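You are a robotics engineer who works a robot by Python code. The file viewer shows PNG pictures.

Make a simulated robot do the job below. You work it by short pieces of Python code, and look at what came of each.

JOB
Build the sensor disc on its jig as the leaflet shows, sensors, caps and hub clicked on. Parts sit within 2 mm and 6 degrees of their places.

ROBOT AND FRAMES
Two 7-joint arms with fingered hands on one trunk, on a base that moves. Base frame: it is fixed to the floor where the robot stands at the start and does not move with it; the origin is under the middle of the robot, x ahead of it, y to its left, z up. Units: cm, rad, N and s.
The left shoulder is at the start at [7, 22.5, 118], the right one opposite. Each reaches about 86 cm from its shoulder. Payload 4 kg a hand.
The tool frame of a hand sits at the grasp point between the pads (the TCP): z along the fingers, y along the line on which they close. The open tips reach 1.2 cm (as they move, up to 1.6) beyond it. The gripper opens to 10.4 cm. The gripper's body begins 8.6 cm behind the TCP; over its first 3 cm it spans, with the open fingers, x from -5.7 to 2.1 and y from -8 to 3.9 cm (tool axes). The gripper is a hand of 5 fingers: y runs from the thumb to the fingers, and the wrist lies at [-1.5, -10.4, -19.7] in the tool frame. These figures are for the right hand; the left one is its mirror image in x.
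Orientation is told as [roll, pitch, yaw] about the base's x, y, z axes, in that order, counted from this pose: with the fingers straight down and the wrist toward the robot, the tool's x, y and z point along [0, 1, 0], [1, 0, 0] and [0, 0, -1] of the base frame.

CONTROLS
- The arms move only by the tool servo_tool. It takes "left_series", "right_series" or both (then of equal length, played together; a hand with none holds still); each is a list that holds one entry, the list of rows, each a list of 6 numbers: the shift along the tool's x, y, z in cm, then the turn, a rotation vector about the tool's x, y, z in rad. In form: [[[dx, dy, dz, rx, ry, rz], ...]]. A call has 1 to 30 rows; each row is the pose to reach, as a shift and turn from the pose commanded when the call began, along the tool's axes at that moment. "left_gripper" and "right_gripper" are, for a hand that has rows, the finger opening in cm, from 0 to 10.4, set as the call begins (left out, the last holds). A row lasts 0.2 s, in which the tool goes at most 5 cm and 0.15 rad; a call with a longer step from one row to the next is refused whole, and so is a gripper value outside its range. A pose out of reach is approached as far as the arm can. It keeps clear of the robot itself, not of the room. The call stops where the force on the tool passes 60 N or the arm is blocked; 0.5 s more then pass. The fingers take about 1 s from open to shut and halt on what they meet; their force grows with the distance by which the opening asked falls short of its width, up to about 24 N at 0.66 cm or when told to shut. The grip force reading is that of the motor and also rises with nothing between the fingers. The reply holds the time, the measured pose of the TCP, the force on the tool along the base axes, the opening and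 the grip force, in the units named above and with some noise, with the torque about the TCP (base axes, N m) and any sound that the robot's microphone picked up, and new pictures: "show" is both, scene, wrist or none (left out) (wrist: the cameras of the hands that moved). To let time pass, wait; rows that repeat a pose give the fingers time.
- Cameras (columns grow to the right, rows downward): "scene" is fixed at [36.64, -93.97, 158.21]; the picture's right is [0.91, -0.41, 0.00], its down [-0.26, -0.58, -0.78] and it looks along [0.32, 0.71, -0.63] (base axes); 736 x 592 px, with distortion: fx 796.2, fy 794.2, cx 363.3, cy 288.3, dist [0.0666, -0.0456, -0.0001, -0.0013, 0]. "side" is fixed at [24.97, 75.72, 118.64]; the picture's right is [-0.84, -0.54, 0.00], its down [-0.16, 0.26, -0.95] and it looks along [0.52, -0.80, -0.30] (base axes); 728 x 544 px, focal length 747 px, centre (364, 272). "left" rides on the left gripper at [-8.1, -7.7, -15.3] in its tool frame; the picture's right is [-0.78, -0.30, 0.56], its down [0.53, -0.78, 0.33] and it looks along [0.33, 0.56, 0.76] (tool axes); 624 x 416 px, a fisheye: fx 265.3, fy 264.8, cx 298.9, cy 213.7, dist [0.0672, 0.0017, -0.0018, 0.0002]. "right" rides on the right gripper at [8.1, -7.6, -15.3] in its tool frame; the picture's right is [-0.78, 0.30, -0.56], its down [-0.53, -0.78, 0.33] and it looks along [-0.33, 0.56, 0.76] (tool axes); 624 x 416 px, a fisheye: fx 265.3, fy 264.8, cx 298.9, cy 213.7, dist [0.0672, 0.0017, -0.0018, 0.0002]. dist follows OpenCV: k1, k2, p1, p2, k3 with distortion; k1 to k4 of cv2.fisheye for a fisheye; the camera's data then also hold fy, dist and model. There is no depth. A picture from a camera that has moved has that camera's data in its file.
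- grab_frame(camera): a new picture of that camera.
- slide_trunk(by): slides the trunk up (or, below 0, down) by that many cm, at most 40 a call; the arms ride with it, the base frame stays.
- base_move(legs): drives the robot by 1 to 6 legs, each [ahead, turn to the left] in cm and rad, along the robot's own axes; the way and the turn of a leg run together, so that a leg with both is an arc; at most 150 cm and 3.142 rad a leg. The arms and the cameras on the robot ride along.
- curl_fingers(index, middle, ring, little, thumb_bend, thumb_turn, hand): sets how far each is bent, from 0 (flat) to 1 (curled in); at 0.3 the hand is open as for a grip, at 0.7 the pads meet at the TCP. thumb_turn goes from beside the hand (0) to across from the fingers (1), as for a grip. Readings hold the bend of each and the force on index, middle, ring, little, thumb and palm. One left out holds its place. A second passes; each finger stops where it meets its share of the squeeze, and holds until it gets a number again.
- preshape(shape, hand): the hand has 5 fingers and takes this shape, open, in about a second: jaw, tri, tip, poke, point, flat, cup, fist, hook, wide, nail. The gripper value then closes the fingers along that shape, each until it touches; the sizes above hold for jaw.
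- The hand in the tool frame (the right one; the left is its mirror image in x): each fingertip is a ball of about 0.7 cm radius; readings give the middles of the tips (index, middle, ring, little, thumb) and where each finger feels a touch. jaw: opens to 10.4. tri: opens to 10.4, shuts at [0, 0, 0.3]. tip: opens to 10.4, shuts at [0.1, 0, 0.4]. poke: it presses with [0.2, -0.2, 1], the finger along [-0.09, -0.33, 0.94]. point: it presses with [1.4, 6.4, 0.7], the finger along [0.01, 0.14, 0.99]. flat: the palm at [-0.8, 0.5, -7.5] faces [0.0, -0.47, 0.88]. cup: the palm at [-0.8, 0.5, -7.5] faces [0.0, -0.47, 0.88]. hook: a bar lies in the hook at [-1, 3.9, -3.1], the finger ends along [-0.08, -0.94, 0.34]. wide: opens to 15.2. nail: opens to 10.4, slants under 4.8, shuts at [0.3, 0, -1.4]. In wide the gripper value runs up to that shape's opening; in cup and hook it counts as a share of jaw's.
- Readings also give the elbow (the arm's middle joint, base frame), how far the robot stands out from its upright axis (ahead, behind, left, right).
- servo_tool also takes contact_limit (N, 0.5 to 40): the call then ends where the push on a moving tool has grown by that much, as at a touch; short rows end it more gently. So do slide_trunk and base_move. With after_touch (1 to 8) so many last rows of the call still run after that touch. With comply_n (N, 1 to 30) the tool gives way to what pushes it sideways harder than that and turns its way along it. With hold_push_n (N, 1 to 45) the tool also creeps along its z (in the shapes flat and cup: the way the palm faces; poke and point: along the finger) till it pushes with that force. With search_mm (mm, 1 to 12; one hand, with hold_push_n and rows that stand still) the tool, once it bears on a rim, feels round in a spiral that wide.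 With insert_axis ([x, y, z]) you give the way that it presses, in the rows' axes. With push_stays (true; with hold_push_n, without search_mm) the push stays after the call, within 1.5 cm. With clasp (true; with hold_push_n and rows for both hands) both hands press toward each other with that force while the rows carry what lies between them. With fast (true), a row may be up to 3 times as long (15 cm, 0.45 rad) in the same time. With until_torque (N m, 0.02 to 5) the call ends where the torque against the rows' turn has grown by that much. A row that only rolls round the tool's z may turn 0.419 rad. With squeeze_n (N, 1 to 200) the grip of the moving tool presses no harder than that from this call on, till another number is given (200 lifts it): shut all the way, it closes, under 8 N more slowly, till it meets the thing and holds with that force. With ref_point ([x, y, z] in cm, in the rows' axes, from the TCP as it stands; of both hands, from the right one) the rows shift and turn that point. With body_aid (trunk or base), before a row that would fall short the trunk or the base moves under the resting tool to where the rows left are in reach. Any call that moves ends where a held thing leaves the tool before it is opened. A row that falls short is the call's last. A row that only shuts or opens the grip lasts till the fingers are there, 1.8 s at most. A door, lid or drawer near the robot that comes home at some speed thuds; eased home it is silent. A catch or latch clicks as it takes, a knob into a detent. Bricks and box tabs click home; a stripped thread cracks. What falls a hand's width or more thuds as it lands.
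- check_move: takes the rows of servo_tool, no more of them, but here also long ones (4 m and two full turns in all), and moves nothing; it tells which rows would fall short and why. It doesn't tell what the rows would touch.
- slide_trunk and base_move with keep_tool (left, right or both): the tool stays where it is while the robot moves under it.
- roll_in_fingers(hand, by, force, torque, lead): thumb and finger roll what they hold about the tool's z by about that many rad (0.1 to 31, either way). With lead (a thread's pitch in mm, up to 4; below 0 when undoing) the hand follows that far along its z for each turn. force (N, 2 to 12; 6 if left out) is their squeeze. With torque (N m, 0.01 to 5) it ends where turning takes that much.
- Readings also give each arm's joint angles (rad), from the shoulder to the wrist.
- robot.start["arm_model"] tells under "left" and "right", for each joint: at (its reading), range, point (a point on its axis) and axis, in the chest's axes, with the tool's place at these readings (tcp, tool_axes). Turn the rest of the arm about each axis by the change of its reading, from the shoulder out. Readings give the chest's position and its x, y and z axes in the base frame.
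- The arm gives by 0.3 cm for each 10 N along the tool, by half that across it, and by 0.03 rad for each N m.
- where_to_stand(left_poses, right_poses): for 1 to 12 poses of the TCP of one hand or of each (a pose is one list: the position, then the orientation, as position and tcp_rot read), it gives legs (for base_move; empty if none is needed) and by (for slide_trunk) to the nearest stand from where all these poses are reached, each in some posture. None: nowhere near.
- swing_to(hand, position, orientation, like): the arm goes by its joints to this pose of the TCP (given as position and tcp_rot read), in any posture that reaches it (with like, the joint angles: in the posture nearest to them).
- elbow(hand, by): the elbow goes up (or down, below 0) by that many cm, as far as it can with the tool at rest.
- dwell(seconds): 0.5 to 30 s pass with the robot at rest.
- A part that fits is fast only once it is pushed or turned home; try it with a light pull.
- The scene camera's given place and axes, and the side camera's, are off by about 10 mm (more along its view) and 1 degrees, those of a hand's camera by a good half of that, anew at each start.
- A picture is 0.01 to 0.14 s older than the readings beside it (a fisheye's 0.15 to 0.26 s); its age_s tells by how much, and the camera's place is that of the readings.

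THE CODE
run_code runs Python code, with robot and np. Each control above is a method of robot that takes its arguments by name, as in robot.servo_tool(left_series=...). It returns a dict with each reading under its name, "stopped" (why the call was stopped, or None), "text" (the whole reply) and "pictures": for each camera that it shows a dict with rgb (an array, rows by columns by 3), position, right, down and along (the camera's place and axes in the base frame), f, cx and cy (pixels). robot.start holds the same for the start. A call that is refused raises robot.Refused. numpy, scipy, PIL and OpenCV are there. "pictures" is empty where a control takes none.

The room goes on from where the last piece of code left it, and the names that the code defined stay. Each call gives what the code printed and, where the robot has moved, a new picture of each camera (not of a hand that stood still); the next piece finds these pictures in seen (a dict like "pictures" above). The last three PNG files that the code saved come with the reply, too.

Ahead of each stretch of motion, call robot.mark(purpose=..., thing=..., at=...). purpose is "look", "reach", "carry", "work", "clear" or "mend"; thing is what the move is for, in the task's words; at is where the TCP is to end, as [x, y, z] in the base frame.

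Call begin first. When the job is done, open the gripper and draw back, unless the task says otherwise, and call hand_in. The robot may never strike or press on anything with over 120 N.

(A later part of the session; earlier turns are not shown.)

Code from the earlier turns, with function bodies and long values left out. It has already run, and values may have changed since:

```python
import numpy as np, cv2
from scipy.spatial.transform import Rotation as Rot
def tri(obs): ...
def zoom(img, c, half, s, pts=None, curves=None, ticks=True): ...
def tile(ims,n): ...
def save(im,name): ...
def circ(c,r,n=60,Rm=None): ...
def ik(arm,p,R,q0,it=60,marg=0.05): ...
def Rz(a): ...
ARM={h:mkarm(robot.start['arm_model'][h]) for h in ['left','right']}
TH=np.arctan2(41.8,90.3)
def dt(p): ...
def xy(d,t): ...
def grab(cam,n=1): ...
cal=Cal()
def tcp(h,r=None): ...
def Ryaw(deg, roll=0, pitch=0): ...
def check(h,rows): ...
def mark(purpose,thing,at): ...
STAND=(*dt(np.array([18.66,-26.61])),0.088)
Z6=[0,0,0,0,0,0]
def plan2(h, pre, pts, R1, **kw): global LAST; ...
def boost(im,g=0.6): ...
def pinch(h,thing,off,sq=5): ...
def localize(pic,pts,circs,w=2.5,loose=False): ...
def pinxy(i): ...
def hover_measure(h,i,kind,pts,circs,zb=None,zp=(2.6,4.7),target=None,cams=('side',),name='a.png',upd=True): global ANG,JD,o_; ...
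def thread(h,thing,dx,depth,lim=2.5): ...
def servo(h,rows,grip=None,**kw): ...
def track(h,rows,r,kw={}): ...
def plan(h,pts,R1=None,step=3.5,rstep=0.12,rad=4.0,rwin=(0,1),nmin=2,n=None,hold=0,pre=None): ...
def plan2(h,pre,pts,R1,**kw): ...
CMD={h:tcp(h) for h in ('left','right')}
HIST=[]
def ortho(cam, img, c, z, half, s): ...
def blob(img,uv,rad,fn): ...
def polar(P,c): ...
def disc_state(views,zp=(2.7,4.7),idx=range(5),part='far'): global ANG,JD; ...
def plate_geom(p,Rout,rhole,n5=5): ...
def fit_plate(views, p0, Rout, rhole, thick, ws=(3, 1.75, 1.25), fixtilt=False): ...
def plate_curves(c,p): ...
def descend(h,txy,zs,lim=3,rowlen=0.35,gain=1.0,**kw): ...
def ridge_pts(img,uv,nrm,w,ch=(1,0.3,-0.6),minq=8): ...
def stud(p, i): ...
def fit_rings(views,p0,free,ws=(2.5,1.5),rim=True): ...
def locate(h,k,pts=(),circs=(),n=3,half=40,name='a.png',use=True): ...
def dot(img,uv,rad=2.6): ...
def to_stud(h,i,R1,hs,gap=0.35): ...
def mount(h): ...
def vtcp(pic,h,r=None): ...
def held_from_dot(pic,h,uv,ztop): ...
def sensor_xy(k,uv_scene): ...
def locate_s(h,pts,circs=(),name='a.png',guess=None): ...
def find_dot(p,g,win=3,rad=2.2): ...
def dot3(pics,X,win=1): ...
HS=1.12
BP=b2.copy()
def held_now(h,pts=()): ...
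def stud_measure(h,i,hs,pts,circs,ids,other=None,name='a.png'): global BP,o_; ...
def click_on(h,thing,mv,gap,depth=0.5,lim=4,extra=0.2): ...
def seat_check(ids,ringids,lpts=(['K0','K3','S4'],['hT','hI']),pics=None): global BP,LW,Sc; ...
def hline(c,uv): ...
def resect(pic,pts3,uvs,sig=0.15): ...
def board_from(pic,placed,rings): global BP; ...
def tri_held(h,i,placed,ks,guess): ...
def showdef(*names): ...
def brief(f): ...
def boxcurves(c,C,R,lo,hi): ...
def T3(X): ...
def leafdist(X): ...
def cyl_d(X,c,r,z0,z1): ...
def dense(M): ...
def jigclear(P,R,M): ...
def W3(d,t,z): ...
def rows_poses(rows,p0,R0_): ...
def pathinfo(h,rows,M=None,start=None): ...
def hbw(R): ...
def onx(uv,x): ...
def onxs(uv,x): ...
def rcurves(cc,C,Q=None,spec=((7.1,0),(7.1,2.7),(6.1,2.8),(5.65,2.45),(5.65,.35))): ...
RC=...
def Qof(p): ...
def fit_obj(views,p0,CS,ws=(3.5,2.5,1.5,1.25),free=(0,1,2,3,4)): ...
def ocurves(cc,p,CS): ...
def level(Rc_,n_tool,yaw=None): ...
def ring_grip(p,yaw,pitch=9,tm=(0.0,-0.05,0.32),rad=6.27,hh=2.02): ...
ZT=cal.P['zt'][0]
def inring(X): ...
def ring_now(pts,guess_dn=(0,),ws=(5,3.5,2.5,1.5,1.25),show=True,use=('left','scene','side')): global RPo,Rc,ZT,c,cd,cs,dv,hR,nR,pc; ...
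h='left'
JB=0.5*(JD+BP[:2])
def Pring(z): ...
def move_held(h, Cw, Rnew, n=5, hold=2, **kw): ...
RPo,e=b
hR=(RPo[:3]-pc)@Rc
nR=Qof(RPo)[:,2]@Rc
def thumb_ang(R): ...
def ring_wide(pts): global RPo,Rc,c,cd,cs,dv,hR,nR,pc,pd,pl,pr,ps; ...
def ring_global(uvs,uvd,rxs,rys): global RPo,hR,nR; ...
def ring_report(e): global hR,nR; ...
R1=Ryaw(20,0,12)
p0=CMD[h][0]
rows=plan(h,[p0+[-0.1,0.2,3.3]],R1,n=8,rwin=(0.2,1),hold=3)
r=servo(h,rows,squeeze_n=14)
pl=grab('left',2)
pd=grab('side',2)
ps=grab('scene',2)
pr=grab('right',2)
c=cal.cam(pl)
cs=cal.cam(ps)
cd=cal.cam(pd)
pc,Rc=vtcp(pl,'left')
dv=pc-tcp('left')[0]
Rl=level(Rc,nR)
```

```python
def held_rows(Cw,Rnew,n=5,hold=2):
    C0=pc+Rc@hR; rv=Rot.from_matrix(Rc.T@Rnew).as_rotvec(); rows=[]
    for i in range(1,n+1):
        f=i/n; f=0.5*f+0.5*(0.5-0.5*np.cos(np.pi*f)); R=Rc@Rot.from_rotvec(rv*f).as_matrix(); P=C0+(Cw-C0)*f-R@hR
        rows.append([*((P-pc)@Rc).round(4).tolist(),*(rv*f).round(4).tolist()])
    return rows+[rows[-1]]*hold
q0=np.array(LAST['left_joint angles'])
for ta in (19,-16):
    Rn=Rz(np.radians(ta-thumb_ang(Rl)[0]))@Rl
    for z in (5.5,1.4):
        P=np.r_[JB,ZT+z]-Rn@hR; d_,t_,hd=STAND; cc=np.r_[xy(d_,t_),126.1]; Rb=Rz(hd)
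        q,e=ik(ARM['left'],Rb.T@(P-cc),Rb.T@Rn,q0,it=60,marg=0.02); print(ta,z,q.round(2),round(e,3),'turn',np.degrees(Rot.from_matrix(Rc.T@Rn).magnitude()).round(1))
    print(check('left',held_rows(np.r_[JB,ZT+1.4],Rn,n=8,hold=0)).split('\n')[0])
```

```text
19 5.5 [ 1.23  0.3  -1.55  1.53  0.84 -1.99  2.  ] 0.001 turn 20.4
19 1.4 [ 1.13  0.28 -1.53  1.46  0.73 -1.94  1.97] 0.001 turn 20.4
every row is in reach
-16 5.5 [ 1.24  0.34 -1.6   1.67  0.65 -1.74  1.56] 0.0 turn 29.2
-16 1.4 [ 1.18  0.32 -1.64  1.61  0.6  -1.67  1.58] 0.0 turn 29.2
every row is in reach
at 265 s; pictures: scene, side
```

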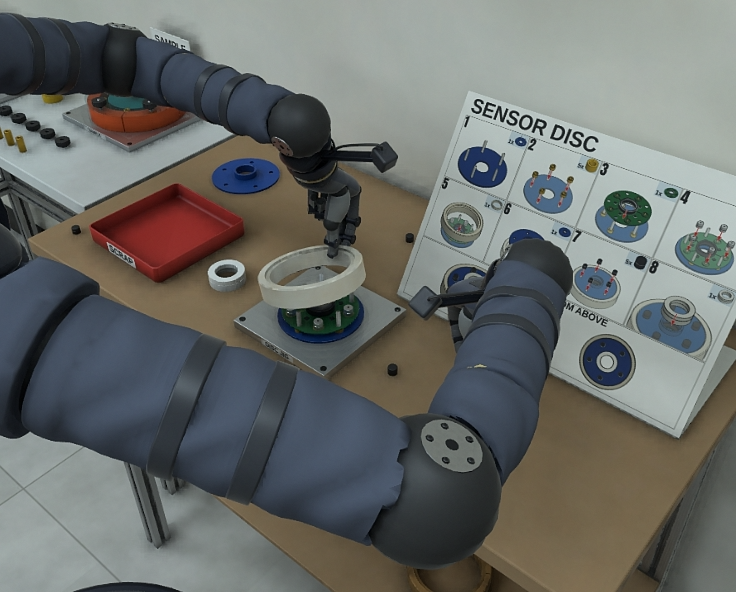

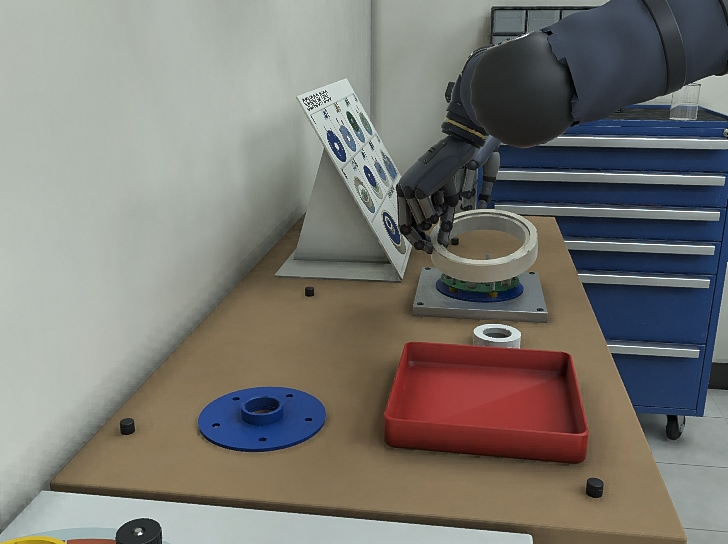

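```python
Rn=Rz(np.radians(-16-thumb_ang(Rl)[0]))@Rl
mark('mend','ring',np.r_[JB,ZT+1.4]-Rn@hR)
r=servo(h,held_rows(np.r_[JB,ZT+5.4],Rn,n=7,hold=2),contact_limit=3); print(r['left_fingertips'])
def ring_wide(pts):
    global RPo,pc,Rc,dv,c,cs,cd,pl,pd,ps,pr
    pl=grab('left',1); pl=grab('left',2); pd=grab('side',2); ps=grab('scene',2); pr=grab('right',2)
    localize(pl,pts,[]); c=cal.cam(pl); cs=cal.cam(ps); cd=cal.cam(pd); pc,Rc=vtcp(pl,'left'); dv=pc-tcp('left')[0]; b=None; t0=np.array([0,0,.3])
    G=[(0,0,0)]+[(a,b_,c_) for a in (0,-5,5) for b_ in (0,-6,6) for c_ in (0,-5,5)]
    for a in G:
        Dq=Rot.from_rotvec(np.radians(a)).as_matrix(); n=Rc@Dq@nR
        q,e=fit_obj([(c,pl['f32']),(cs,ps['f32']),(cd,pd['f32'])],np.r_[pc+Rc@(t0+Dq@(hR-t0)),-n[1],n[0]],RC,ws=(6,4,2.5,1.5,1.25))
        if b is None or e<b[1]: b=(q,e)
        if e<0.2: break
    RPo,e=b; ring_report(e)
ring_wide(['K2','C1'])
```

```text
left t=266.1 stop: stopped in row 5 (left hand): the held thing left the tool; the commanded pose is now the measured one p [ 70.69 -11.93  92.3 ] rp [0.111 0.118] yaw 9.71 F [0.5, -0.3, -0.5] mF None open 0.0 gf 14.1 ff [0.1, 0.1, 0.0, 0.0, 0.0, 0.0] tips [-0.89  0.39  0.38] [ 0.01 -0.4   0.35] q [ 1.19  0.43 -1.49  1.71  0.71 -1.74  1.71]
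   >> ['stopped in row 5 (left hand): the held thing left the tool; the commanded pose is now the measured one']
[[-0.89, 0.39, 0.38], [0.84, 0.47, 0.35], [2.55, -0.67, -5.65], [3.61, -0.83, -6.27], [0.01, -0.4, 0.35]]
62 left [ 0.    -0.001  0.001  0.051 -0.021 -0.027] K2(0.7,0.0) C1(-0.1,-0.1) 
ring [ 0.071 -0.093  6.475] dt off [ 0.025 -0.114] tilt [-10.53   1.07] e 0.46 in tool [ 0.46  -5.978  2.468] [ 0.246  0.005 -0.969] low side 59 edge heights 5.19 7.76
Traceback (most recent call last):
  File "code129", line 15, in <module>
    ring_wide(['K2','C1'])
    ~~~~~~~~~^^^^^^^^^^^^^
  File "code129", line 14, in ring_wide
    RPo,e=b; ring_report(e)
             ~~~~~~~~~~~^^^
  File "code125", line 14, in ring_report
    print([inring(t_).tolist() for t_ in LAST['left_touch'] if t_ is not None],'thumb',thumb_ang(Rc))
                                         ~~~~^^^^^^^^^^^^^^
KeyError: 'left_touch'
at 266 s; pictures: scene, left, side
```

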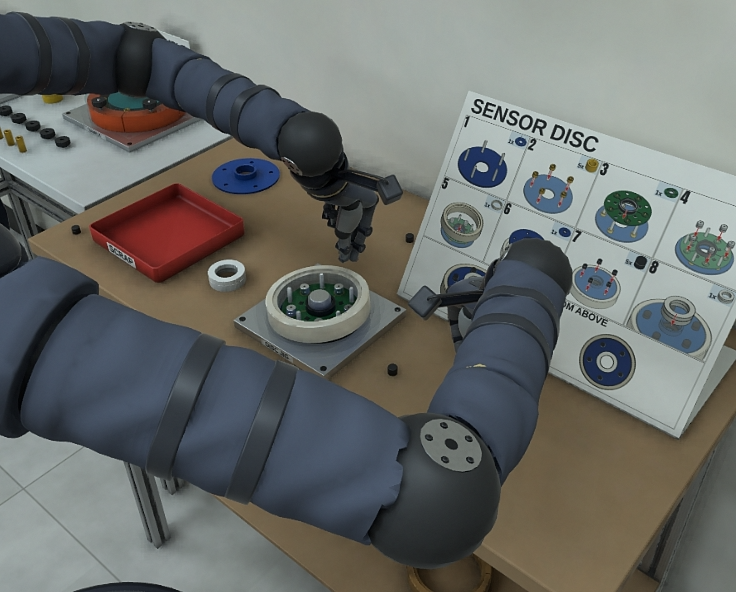

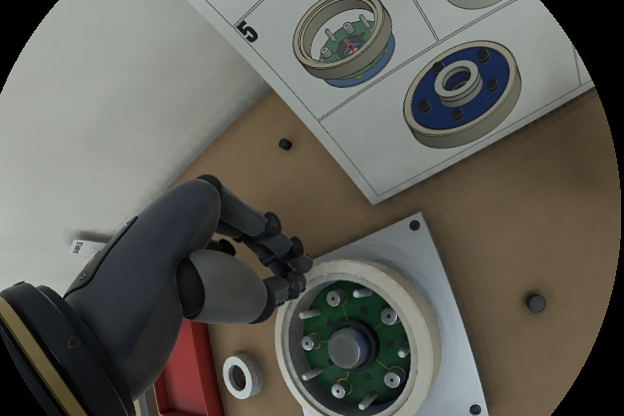

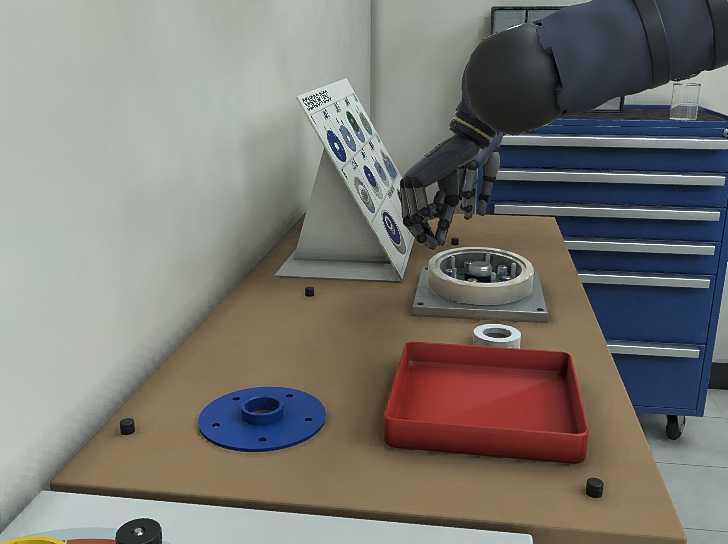

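```python
def ring_report(e):
    global hR,nR
    n=Qof(RPo)[:,2]; W=circ(RPo[:3],7.0,72,Qof(RPo))
    print('ring',RPo[:3]-np.r_[JB,ZT],'dt off',dt(RPo[:2])-dt(JB),'tilt',np.degrees(RPo[3:]).round(2),'e %.2f'%e,'low side %.0f'%np.degrees(np.arctan2(n[1],n[0])-TH),'edge heights %.2f %.2f'%(W[:,2].min()-ZT,W[:,2].max()-ZT))
    save(tile([zoom(boost(pl['f32'],.8),c.proj(RPo[:3]+[0,0,1.5]),(110,96),4,curves=ocurves(c,RPo,RC)),zoom(pd['f32'],cd.proj(RPo[:3]+[0,0,1]),(75,64),6,curves=ocurves(cd,RPo,RC)),zoom(ps['f32'],cs.proj(RPo[:3]+[0,0,1]),(62,54),7,curves=ocurves(cs,RPo,RC)),zoom(boost(pr['f32'],.7),(240,55),(75,55),6)],2),'a.png')
ring_global((317.5,292.5),(481,265),(-.12,-.06,0),(-.06,0,.06))
b0=BP.copy(); board_from(ps,[2,3,4],[])
for i in range(5):
    C=stud(BP,i)[0]+[0,0,HS]; u=find_dot(pl,c.proj(C),3,2.6); print(i,u-c.proj(C))
save(zoom(boost(pl['f32'],.7),(352,340),(90,76),7),'b.png')
```

```text
ring [0.007 0.105 1.986] dt off [0.051 0.092] tilt [-4.23 -2.53] e 0.19 low side 96 edge heights 1.38 2.59
board [ 0.058 -0.103] -151.32 [ 0.02 -0.03  0.03 -0.11 -0.04  0.12]
0 [-0.699 -0.761]
1 [-1.074 -0.765]
2 [-0.568 -0.334]
3 [-0.238 -0.544]
4 [ 0.055 -0.873]
at 266 s; pictures: a.png, b.png
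```

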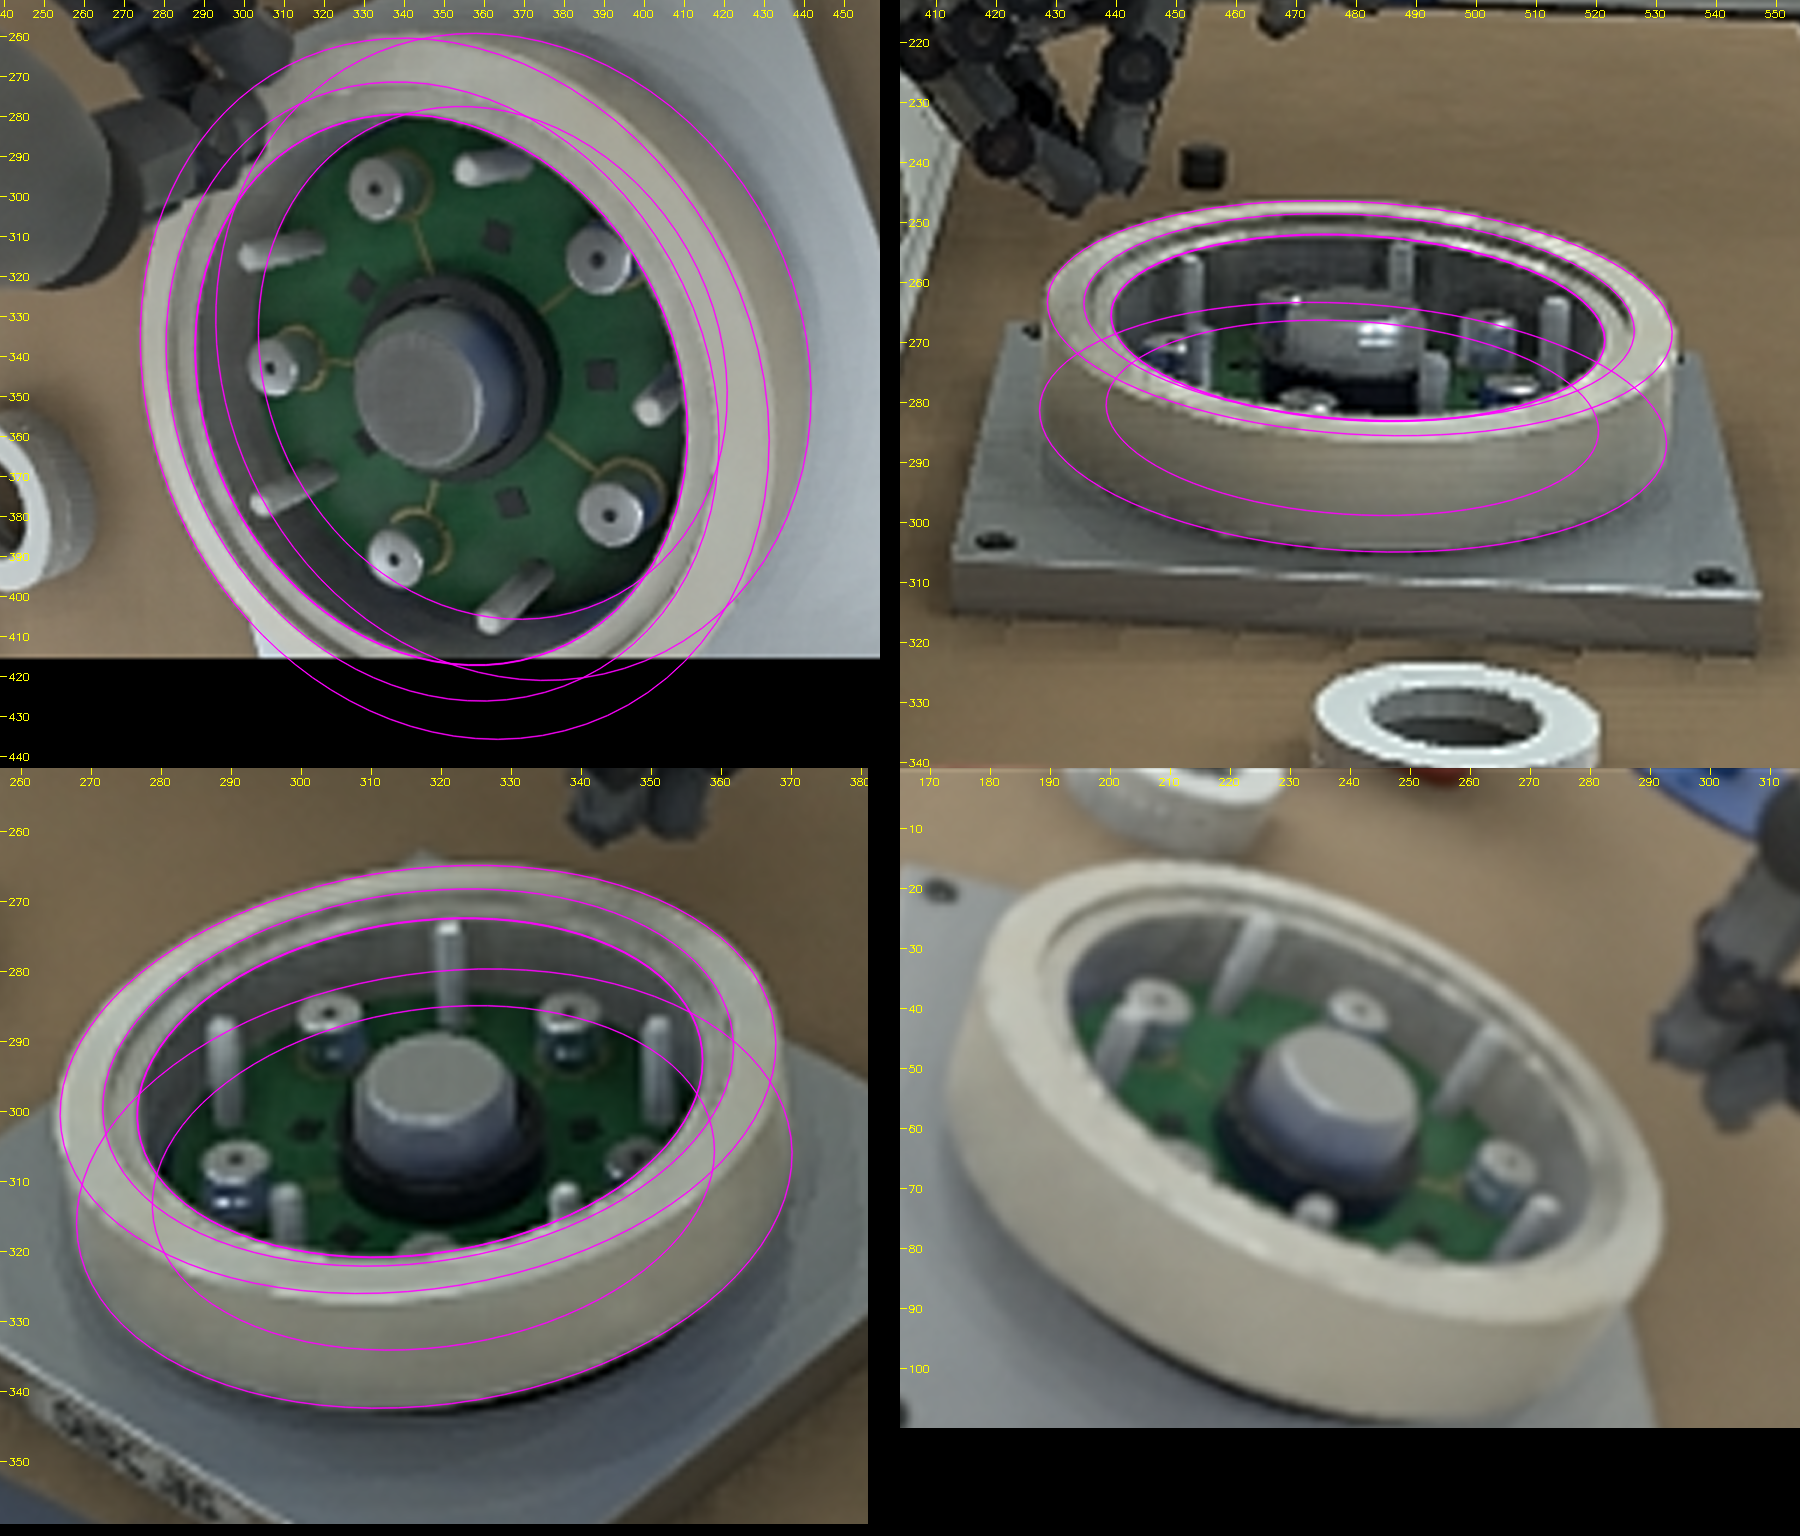

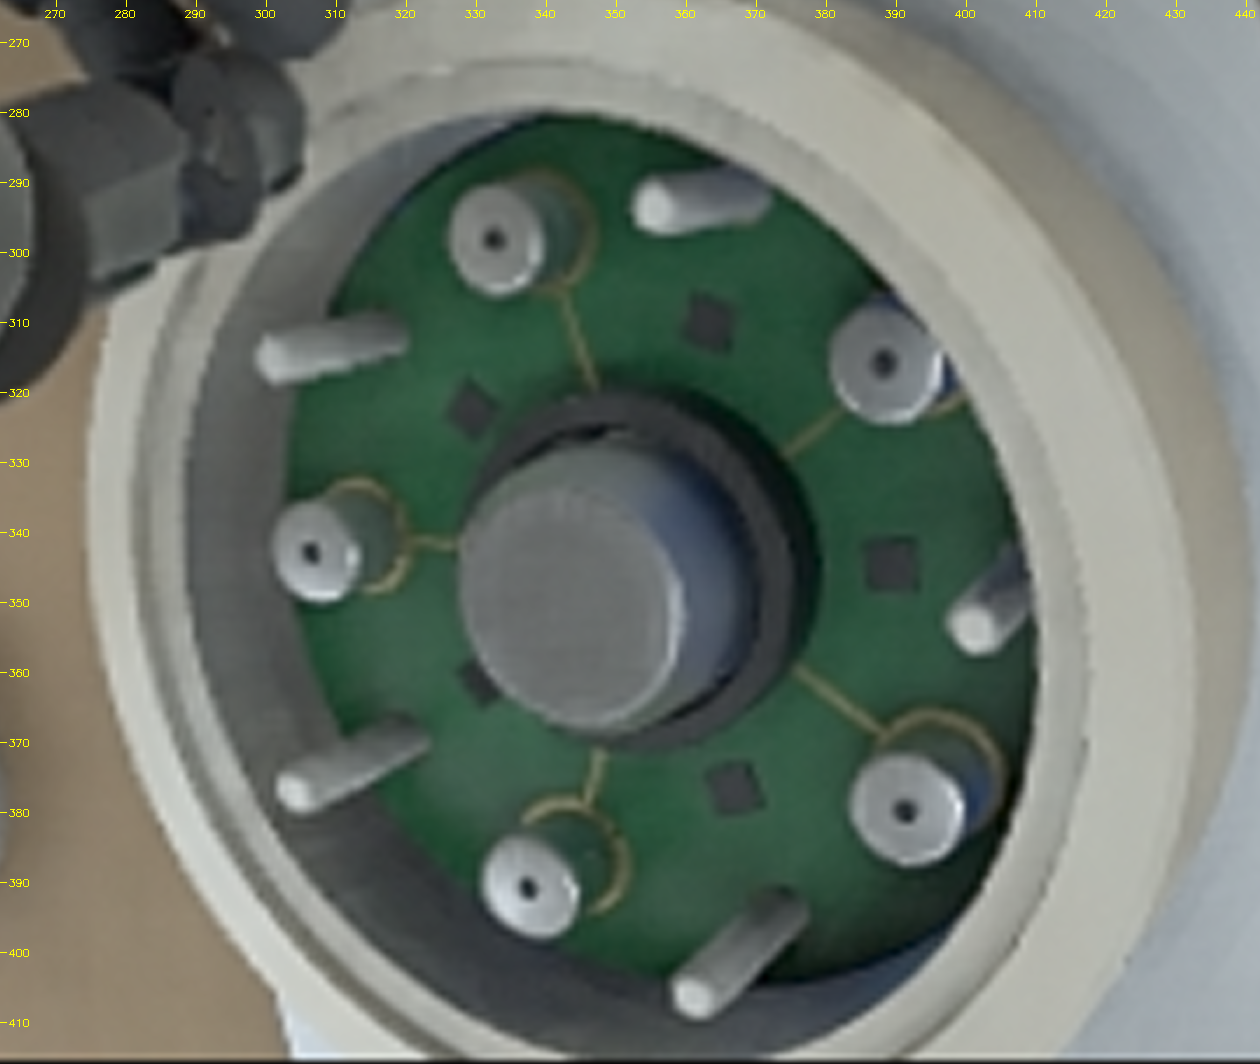

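```python
h='left'; R1=Ryaw(-2); J=cal.P['J']; print(J,RPo[:2]-J)
u=np.r_[xy(np.cos(np.radians(88)),np.sin(np.radians(88))),0]; IT=np.array([-0.89,0.5,0.36])
def Pn(gap): return np.r_[RPo[:2],ZT+3.3]+u*(7.1+0.11+0.7+gap)-R1@IT-dv
p0=CMD[h][0]; tg=Pn(0.45)
mark('mend','ring',Pn(-0.2))
rows=plan(h,[np.r_[Pn(0.9)[:2],ZT+7.2],tg],R1,step=2.4,rad=3,rwin=(0,.7),hold=2); print(len(rows))
r=servo(h,rows); assert r['stopped'] is None
def look_ring(pts=('K2','C1','C3')):
    global RPo,pc,Rc,dv,c,cs,cd,pl,pd,ps,pr
    pl=grab('left',3); pd=grab('side',2); ps=grab('scene',3); pr=grab('right',2)
    localize(pl,list(pts),[]); c=cal.cam(pl); cs=cal.cam(ps); cd=cal.cam(pd); pc,Rc=vtcp(pl,'left'); dv=pc-tcp('left')[0]; b=None
    for g in (RPo,np.r_[cal.P['J'],ZT+1.4,0,0]):
        q,e=fit_obj([(c,pl['f32']),(cs,ps['f32']),(cd,pd['f32'])],g,RC,ws=(3.5,2.5,1.5,1.25))
        if b is None or e<b[1]: b=(q,e)
    RPo,e=b; ring_report(e); print('ring-J',RPo[:2]-cal.P['J'],'dv',dv)
look_ring(('K1','K2','C1','C3'))
print('index',inring(LAST['left_fingertips'][0]),'thumb',inring(LAST['left_fingertips'][4]))
```

```text
[ 65.216 -14.739] [-0.042  0.165]
10
left t=268.4 stop: None p [60.72 -8.31 89.16] rp [-0.128  0.031] yaw 8.05 F [4.3, 10.6, 37.2] mF [3.25, 10.81, 36.66] open 0.0 gf 14.0 ff [46.9, 0.1, 0.1, 0.0, 0.0, 0.0] tips [-0.83  0.05  0.09] [ 0.15 -0.17  0.29] q [ 0.99  0.76 -1.58  2.19  0.38 -1.62  2.  ]
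   >> ['left_touch: [[-0.3, 0.01, 0.75], -, -, -, -]']
   err [-0.33 -1.98  1.38]
63 left [-0.002  0.001  0.001 -0.002 -0.069  0.033] K1(0.1,0.0) K2(0.0,-0.0) C1(0.1,-0.1) C3(-0.0,0.2) 
ring [-0.011  0.085  1.994] dt off [0.026 0.082] tilt [-4.02 -2.68] e 0.13 low side 99 edge heights 1.41 2.58
ring-J [-0.058  0.143] dv [ 0.151  0.103 -0.054]
index [6.57 3.61] thumb [7.55 3.38]
at 268 s; pictures: scene, left, side, a.png
```

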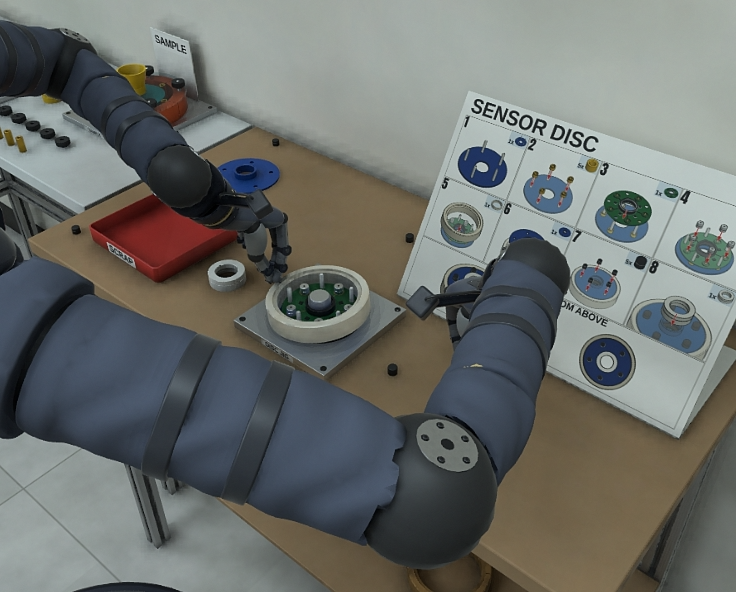

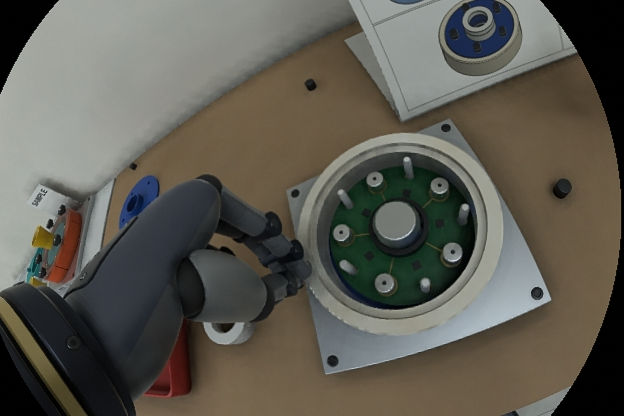

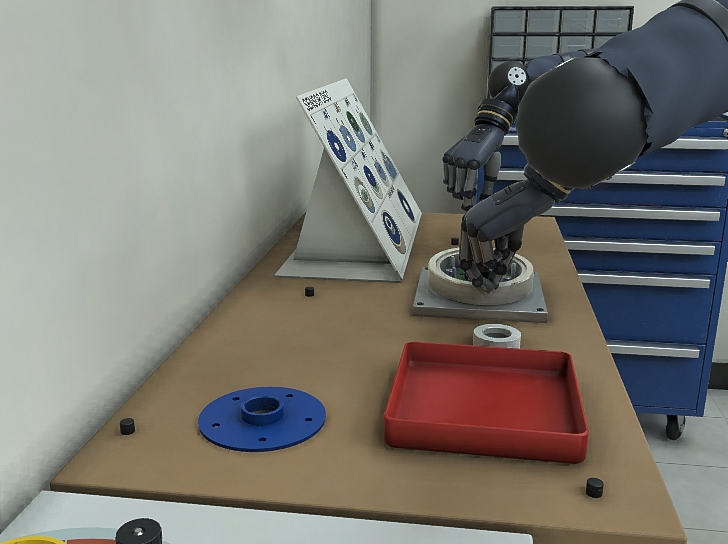

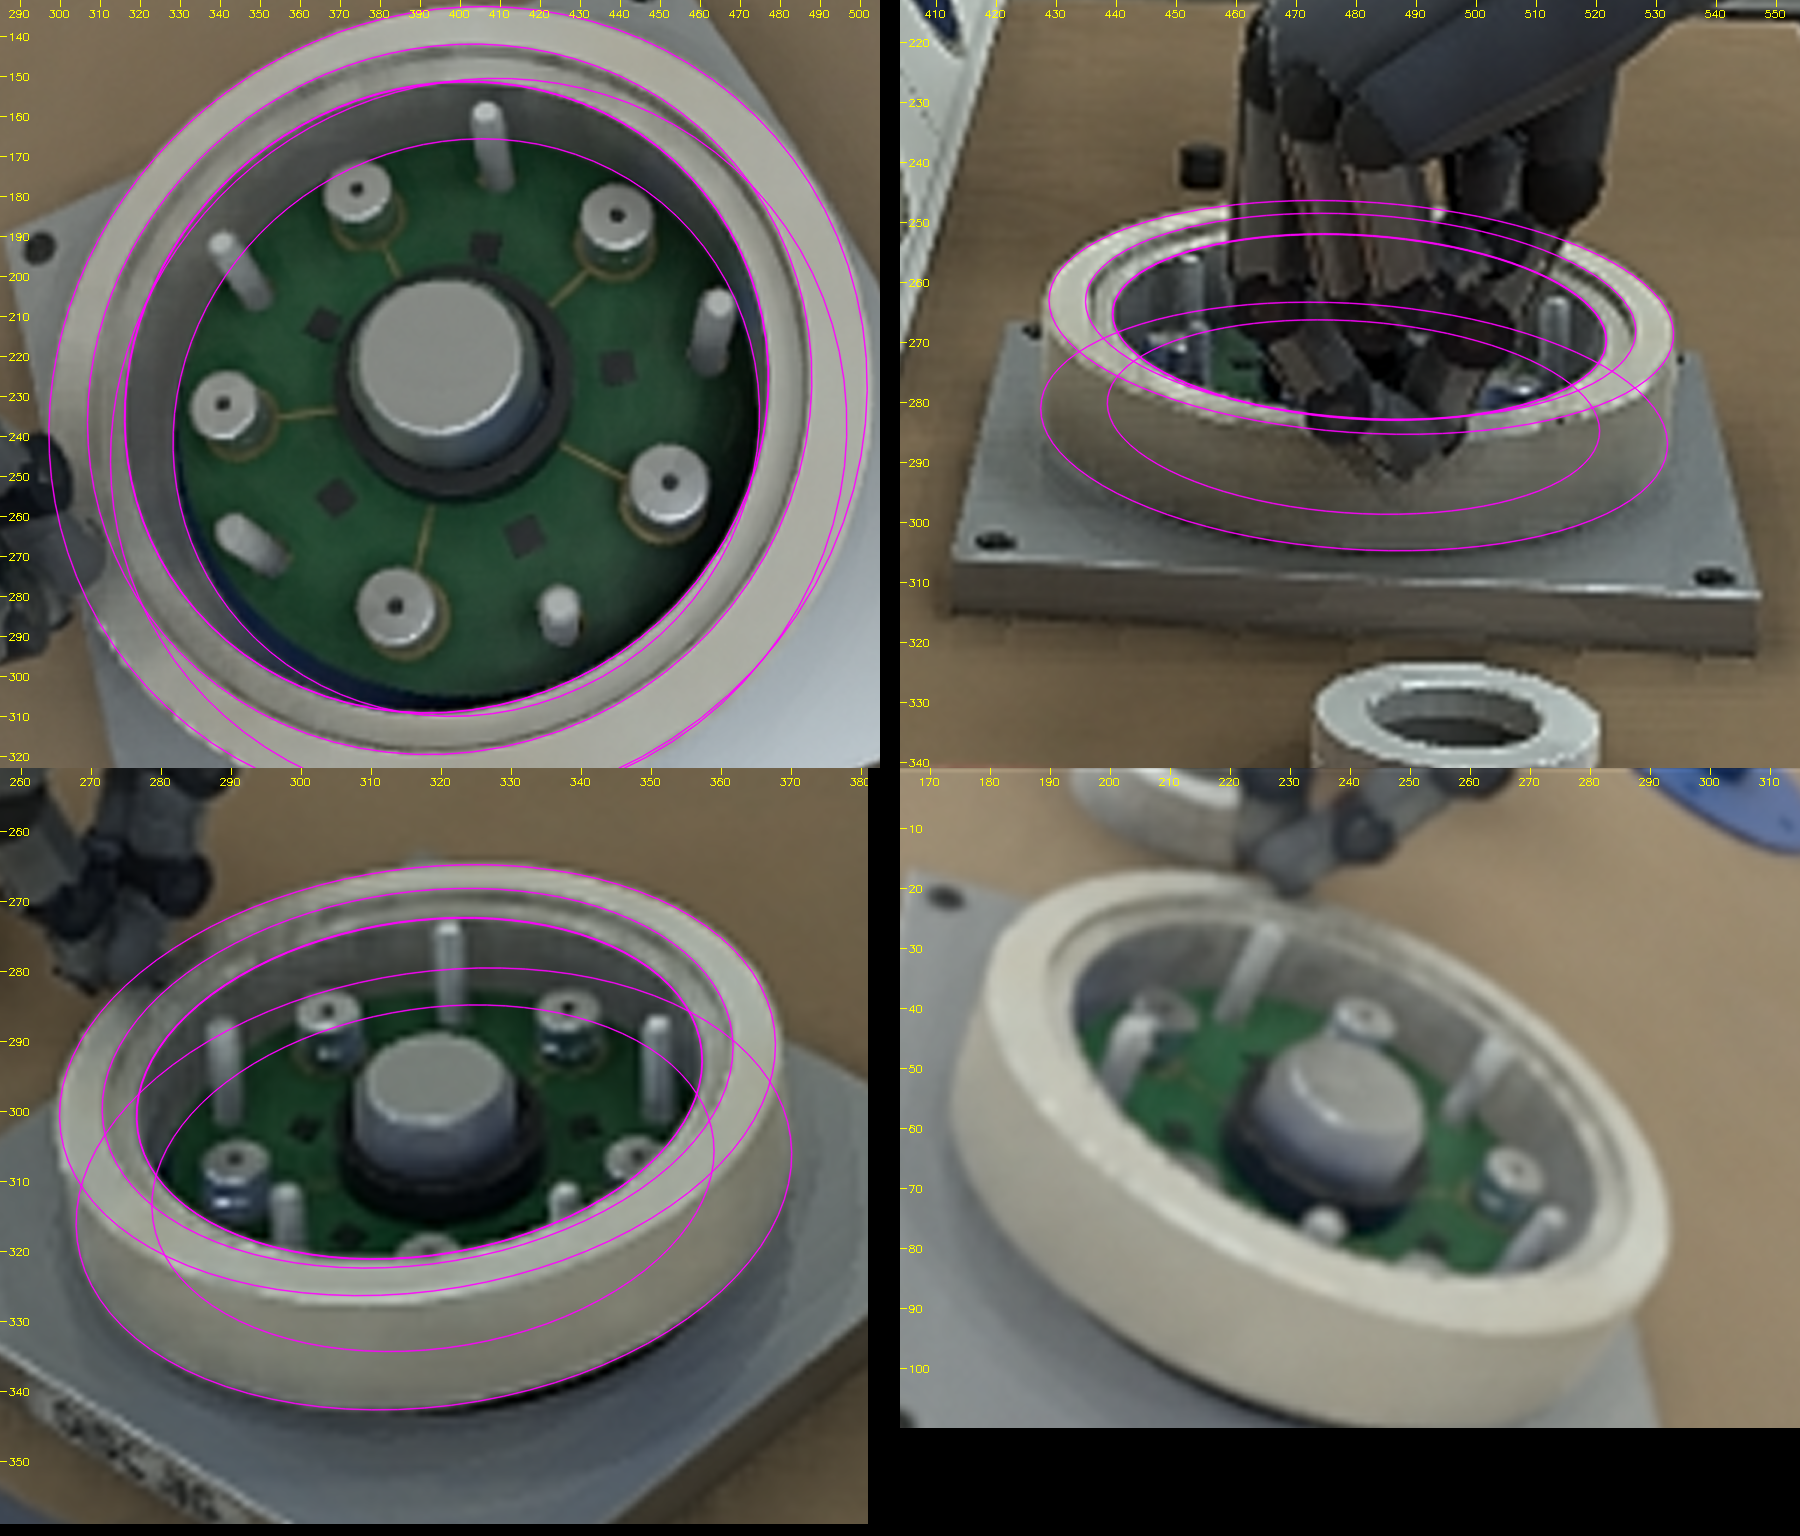

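```python
def track(h,rows,r,kw={}):
    pm,Rm=tcp(h,r); p,R=CMD[h]; l=np.array(rows[-1],float)
    p=p+R@l[:3]; R=R@Rot.from_rotvec(l[3:]).as_matrix(); F=np.array(r.get(h+'_mean force',r[h+'_force']))
    if r['stopped'] is not None or 'search_mm' in kw or 'comply_n' in kw: p=pm.copy(); p[2]-=0.03*max(F[2],0)
    elif 'hold_push_n' in kw: p[2]=pm[2]-0.03*max(F[2],0)-0.1
    else:
        e=pm-p; print('   err',e.round(2))
        if abs(F[2])<2: p=p+(0.2 if np.abs(e).max()<0.6 else 1)*e
    dr=Rot.from_matrix(R.T@Rm).as_rotvec()
    R=R@Rot.from_rotvec((1 if (r['stopped'] is not None or np.linalg.norm(dr)>0.02) else 0.2)*dr).as_matrix()
    CMD[h]=(p,R); HIST.append((h,rows,kw,r['time']))
pm,Rm=tcp(h); CMD[h]=(pm-np.array([0.015*3.25,0.015*10.8,0.03*36.7]),Rm)
dv=np.array([0.06,0.05,0.0]); tg=Pn(0.55); print(pm,tg)
rows=plan(h,[pm+[0,0,0.9],np.r_[tg[:2],pm[2]+0.6]],R1,step=1.0,rad=0.8,rwin=(0.35,1)); print(len(rows))
r=servo(h,rows); CMD[h]=tcp(h)
r=descend(h,tg[:2],[tg[2]],lim=2.5,rowlen=0.55); assert r['stopped'] is None
r=servo(h,[Z6]*2)
look_ring(('K0','K1','K2','K3','C1','C3'))
print('index',inring(LAST['left_fingertips'][0]),'thumb',inring(LAST['left_fingertips'][4]))
```

```text
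[60.72 -8.31 89.16] [61.005 -6.222 87.74 ]
5
left t=269.9 stop: None p [60.66 -6.45 89.12] rp [0.016 0.029] yaw -2.44 F [0.1, -0.1, 0.2] mF None open 0.0 gf 14.4 ff [0.0, 0.0, 0.0, 0.0, 0.0, 0.1] tips [-0.93  0.32  0.33] [ 0.12 -0.09  0.2 ] q [ 1.05  0.79 -1.62  2.19  0.42 -1.58  1.77]
   err [-0.35 -0.23 -0.64]
left t=271.0 stop: None p [61.   -6.08 87.6 ] rp [0.016 0.029] yaw -2.44 F [-0.3, -0.8, 0.3] mF None open 0.0 gf 13.5 ff [0.1, 0.1, 0.0, 0.0, 0.0, 0.1] tips [-0.93  0.32  0.33] [ 0.12 -0.09  0.2 ] q [ 1.04  0.79 -1.65  2.15  0.4  -1.54  1.78]
   err [-0.01  0.14 -0.14]
   off line [-0.01  0.14]
left t=271.4 stop: None p [60.98 -6.08 87.61] rp [0.015 0.031] yaw -2.26 F [-0.1, -0.6, 0.1] mF [0.61, 0.22, 0.14] open 0.0 gf 14.0 ff [0.0, 0.0, 0.0, 0.0, 0.1, 0.0] tips [-0.93  0.32  0.33] [ 0.12 -0.09  0.2 ] q [ 1.04  0.79 -1.65  2.15  0.4  -1.54  1.78]
   err [-0.02  0.11 -0.1 ]
64 left [-0.002  0.     0.001 -0.053 -0.034  0.09 ] K0(0.0,0.5) K1(0.0,-0.1) K2(-0.0,-0.0) K3(-0.2,-0.0) C1(0.2,-0.0) C3(-0.1,0.1) 
ring [-0.034  0.118  1.983] dt off [0.019 0.121] tilt [-4.08 -2.35] e 0.13 low side 95 edge heights 1.41 2.56
ring-J [-0.081  0.175] dv [ 0.14  -0.053  0.005]
index [8.27 1.88] thumb [9.32 2.13]
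at 271 s; pictures: scene, left, side, a.png
```

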